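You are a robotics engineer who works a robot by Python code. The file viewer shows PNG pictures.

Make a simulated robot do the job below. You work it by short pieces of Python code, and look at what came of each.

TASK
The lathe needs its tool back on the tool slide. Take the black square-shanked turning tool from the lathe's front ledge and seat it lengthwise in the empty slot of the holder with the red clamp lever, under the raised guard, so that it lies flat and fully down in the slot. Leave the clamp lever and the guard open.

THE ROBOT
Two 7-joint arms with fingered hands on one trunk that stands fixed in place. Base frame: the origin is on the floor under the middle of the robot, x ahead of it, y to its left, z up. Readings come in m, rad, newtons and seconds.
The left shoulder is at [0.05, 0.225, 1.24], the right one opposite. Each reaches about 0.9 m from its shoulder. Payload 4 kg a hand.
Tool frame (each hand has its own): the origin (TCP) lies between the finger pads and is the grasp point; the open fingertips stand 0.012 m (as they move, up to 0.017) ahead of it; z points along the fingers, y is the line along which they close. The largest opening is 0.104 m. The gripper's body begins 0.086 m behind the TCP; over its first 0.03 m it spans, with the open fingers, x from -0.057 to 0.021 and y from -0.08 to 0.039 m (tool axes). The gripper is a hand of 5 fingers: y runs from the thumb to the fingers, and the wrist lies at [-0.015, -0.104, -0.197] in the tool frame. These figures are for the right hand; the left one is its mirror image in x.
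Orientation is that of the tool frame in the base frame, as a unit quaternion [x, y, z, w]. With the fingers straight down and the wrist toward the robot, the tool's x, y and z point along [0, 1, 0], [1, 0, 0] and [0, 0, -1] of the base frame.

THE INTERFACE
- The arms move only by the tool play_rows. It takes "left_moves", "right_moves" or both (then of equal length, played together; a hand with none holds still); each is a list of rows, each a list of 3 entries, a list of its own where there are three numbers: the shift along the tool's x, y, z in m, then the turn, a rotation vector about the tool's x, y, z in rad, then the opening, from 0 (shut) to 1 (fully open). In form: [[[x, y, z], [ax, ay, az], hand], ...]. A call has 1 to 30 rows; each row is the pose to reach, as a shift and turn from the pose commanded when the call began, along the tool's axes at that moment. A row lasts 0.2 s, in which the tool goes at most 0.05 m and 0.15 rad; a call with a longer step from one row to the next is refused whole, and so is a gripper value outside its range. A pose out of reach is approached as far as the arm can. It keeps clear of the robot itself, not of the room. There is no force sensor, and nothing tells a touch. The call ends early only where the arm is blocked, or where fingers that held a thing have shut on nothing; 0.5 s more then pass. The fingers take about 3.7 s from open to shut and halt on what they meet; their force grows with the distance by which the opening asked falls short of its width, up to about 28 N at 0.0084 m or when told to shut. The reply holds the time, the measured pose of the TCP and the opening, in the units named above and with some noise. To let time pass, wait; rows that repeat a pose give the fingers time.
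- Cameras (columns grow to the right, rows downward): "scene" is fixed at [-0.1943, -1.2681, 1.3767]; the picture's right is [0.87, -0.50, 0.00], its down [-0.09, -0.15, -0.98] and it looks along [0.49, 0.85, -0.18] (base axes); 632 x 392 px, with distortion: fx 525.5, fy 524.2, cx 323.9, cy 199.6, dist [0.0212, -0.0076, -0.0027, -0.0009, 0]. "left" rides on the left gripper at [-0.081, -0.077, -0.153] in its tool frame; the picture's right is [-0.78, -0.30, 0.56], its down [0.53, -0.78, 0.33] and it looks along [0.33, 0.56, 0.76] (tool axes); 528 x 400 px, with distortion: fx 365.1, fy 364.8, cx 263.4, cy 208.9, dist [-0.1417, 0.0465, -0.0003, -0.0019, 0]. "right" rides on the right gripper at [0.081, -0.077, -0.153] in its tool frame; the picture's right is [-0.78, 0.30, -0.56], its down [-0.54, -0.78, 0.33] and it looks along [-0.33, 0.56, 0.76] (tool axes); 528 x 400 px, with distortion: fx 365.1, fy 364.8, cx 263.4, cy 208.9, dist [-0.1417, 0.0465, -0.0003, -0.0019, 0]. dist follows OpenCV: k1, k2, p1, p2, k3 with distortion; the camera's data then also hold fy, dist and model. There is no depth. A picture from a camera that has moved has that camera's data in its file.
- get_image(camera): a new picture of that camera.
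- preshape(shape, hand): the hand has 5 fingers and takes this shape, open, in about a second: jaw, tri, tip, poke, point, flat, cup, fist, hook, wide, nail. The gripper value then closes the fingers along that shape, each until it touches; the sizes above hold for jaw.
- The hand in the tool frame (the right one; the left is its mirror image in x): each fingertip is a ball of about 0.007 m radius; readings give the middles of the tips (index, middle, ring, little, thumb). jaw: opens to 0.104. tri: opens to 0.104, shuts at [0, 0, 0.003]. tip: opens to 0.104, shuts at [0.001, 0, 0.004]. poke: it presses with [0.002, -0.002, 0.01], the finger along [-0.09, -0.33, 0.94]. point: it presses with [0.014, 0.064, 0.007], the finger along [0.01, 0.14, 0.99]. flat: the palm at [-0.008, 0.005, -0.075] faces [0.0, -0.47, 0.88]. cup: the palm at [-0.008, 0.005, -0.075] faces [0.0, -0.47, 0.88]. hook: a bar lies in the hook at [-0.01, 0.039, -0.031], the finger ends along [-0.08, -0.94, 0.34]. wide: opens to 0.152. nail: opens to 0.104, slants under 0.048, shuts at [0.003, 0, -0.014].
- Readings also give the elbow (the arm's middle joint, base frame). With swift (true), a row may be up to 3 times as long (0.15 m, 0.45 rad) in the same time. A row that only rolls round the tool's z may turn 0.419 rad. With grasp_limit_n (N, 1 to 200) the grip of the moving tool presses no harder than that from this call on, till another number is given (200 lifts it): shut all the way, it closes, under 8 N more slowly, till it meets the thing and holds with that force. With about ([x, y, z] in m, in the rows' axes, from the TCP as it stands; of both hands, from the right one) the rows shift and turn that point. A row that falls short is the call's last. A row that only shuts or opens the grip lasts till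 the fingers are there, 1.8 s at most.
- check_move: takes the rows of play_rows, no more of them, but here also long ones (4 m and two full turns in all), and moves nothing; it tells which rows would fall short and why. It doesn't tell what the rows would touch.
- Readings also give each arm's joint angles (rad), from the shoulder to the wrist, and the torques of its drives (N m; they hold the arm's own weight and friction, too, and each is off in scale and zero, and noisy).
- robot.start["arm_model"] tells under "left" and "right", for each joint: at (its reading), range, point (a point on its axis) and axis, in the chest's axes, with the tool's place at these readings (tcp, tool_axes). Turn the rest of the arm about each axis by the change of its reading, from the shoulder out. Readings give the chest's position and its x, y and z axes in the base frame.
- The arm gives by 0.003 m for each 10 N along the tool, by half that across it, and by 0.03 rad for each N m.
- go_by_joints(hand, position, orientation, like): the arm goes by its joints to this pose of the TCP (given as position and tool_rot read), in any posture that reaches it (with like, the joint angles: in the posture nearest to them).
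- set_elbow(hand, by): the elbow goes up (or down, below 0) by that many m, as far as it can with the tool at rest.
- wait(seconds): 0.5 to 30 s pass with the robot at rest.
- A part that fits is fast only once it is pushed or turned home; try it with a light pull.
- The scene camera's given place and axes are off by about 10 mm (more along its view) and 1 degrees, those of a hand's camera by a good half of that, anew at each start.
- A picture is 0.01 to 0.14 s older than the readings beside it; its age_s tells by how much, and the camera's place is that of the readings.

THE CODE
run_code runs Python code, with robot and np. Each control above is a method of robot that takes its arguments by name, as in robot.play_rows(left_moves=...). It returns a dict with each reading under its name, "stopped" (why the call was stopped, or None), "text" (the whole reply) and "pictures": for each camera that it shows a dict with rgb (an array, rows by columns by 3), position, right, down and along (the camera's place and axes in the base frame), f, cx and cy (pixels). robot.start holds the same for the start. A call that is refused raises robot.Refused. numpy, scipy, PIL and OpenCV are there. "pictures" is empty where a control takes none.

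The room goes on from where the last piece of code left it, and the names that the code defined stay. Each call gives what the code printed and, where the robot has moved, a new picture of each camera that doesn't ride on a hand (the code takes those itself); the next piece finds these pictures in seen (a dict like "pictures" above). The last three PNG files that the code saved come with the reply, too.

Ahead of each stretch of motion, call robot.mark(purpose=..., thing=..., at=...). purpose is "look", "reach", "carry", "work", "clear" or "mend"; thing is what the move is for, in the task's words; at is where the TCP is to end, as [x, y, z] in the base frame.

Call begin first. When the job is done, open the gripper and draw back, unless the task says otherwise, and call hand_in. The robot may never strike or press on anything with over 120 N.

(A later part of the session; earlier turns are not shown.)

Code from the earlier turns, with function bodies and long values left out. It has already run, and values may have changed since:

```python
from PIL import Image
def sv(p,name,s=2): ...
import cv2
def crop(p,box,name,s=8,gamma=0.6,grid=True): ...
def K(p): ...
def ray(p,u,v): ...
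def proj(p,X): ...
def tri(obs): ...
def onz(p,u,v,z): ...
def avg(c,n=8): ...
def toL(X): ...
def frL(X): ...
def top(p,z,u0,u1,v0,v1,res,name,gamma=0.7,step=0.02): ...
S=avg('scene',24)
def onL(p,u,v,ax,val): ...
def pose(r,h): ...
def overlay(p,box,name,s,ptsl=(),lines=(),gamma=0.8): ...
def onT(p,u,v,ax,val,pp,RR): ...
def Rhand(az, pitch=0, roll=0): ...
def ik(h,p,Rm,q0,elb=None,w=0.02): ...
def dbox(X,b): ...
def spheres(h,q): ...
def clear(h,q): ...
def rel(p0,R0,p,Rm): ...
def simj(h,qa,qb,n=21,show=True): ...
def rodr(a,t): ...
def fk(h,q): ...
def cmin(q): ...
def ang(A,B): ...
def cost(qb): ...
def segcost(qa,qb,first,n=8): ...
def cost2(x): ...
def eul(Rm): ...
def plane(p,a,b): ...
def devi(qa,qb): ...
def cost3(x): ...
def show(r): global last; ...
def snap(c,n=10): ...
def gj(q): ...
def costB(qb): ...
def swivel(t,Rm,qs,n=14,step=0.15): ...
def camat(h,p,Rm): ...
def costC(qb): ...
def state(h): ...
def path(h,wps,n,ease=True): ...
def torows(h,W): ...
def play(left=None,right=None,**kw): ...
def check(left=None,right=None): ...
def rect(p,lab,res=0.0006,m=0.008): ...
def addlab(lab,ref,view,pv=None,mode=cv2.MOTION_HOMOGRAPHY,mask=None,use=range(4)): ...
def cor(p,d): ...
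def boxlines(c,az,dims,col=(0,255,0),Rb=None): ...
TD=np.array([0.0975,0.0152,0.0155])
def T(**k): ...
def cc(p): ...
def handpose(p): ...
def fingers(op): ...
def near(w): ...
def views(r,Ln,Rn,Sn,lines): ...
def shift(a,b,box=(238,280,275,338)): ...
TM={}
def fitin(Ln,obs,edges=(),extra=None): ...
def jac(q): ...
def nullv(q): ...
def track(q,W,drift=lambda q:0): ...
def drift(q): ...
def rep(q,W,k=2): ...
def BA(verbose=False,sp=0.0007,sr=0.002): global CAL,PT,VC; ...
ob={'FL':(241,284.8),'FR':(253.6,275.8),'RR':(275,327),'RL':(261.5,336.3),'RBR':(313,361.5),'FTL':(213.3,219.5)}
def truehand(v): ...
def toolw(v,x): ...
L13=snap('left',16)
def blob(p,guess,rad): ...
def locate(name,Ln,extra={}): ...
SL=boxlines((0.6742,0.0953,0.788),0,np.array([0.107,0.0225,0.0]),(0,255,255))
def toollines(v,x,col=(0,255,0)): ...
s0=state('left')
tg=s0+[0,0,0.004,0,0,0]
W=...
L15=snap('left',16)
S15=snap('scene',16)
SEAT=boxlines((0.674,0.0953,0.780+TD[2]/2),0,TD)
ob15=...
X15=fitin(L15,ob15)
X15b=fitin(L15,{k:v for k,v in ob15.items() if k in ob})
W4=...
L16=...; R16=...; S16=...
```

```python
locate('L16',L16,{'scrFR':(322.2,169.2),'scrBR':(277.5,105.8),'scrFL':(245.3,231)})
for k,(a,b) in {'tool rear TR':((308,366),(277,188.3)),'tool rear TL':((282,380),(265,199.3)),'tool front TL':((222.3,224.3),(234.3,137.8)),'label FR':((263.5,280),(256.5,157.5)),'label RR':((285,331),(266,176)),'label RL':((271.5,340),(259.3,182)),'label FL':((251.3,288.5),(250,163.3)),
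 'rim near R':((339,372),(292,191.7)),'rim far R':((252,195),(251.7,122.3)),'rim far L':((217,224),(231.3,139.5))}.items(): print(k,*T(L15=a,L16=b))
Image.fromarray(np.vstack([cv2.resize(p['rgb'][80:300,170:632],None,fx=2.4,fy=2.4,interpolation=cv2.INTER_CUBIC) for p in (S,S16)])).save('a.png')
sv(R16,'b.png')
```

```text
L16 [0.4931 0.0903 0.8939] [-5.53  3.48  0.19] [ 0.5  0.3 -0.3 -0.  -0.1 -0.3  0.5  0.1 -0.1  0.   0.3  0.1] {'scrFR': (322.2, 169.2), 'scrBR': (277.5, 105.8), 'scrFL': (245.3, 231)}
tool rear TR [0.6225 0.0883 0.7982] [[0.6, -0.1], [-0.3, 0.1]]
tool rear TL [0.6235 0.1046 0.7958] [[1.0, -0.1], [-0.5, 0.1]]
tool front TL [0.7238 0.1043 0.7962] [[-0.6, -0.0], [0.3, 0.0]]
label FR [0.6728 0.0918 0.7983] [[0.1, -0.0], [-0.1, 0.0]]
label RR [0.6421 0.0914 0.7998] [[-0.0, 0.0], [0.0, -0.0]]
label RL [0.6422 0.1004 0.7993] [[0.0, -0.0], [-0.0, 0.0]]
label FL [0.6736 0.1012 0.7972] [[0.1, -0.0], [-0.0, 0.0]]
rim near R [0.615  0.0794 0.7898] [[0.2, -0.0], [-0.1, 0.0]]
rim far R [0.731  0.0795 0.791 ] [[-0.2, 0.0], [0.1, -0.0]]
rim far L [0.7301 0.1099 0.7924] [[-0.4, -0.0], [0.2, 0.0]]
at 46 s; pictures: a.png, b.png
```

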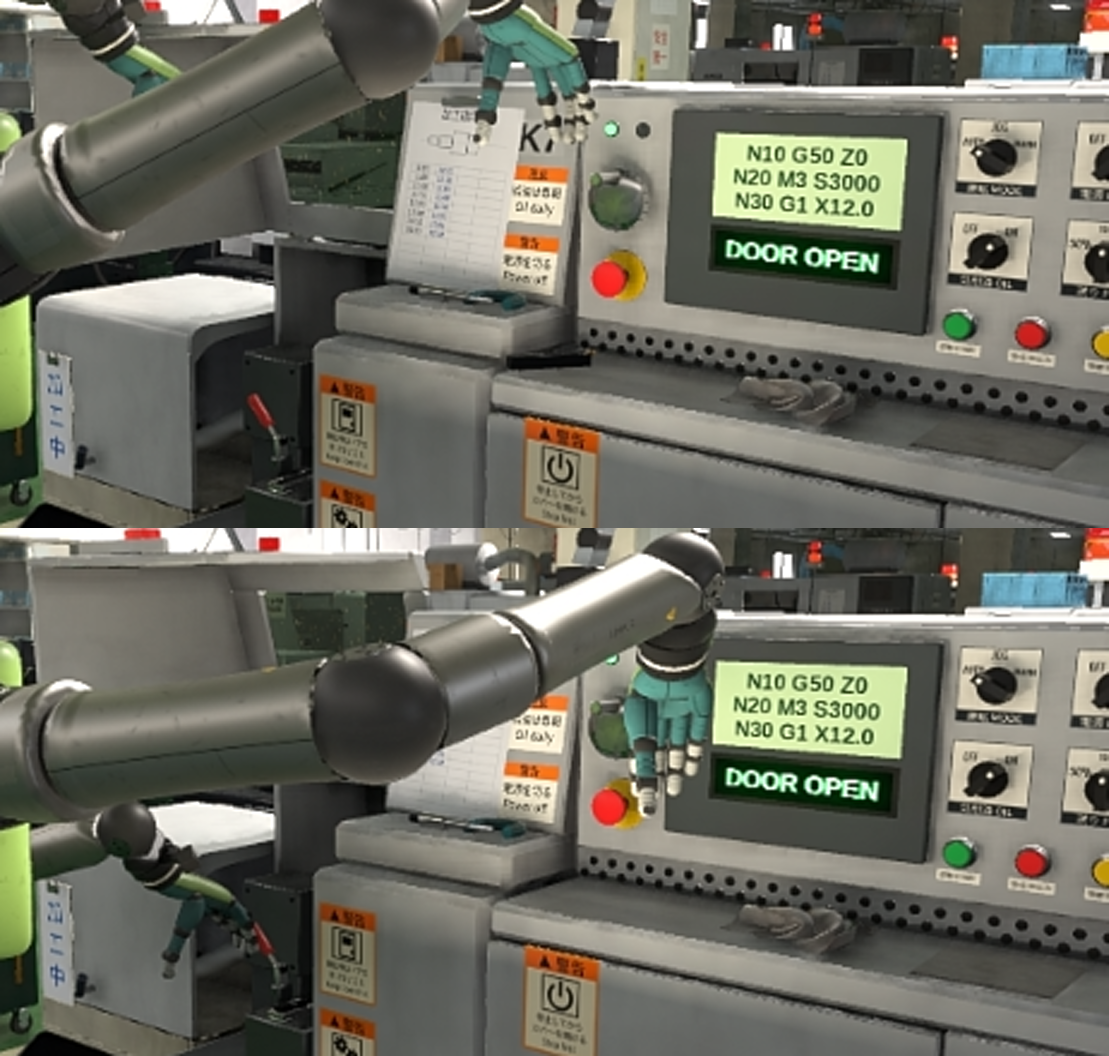

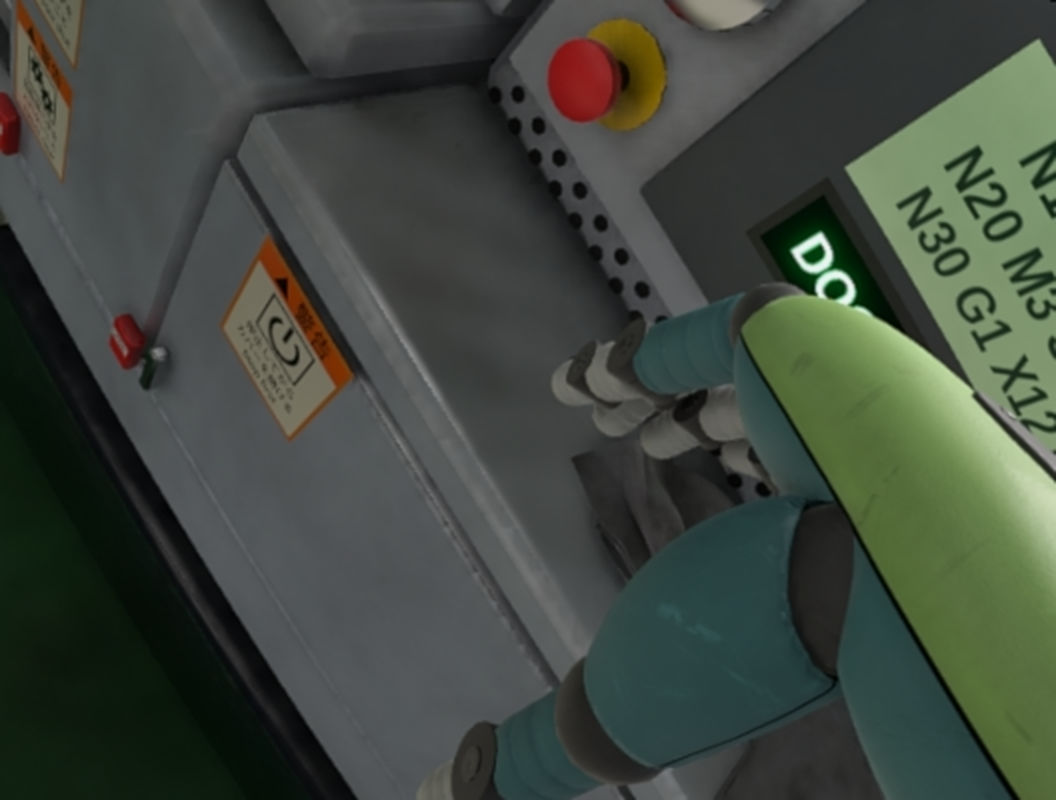

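Request:
hand_in()

```text
Handed in.
```

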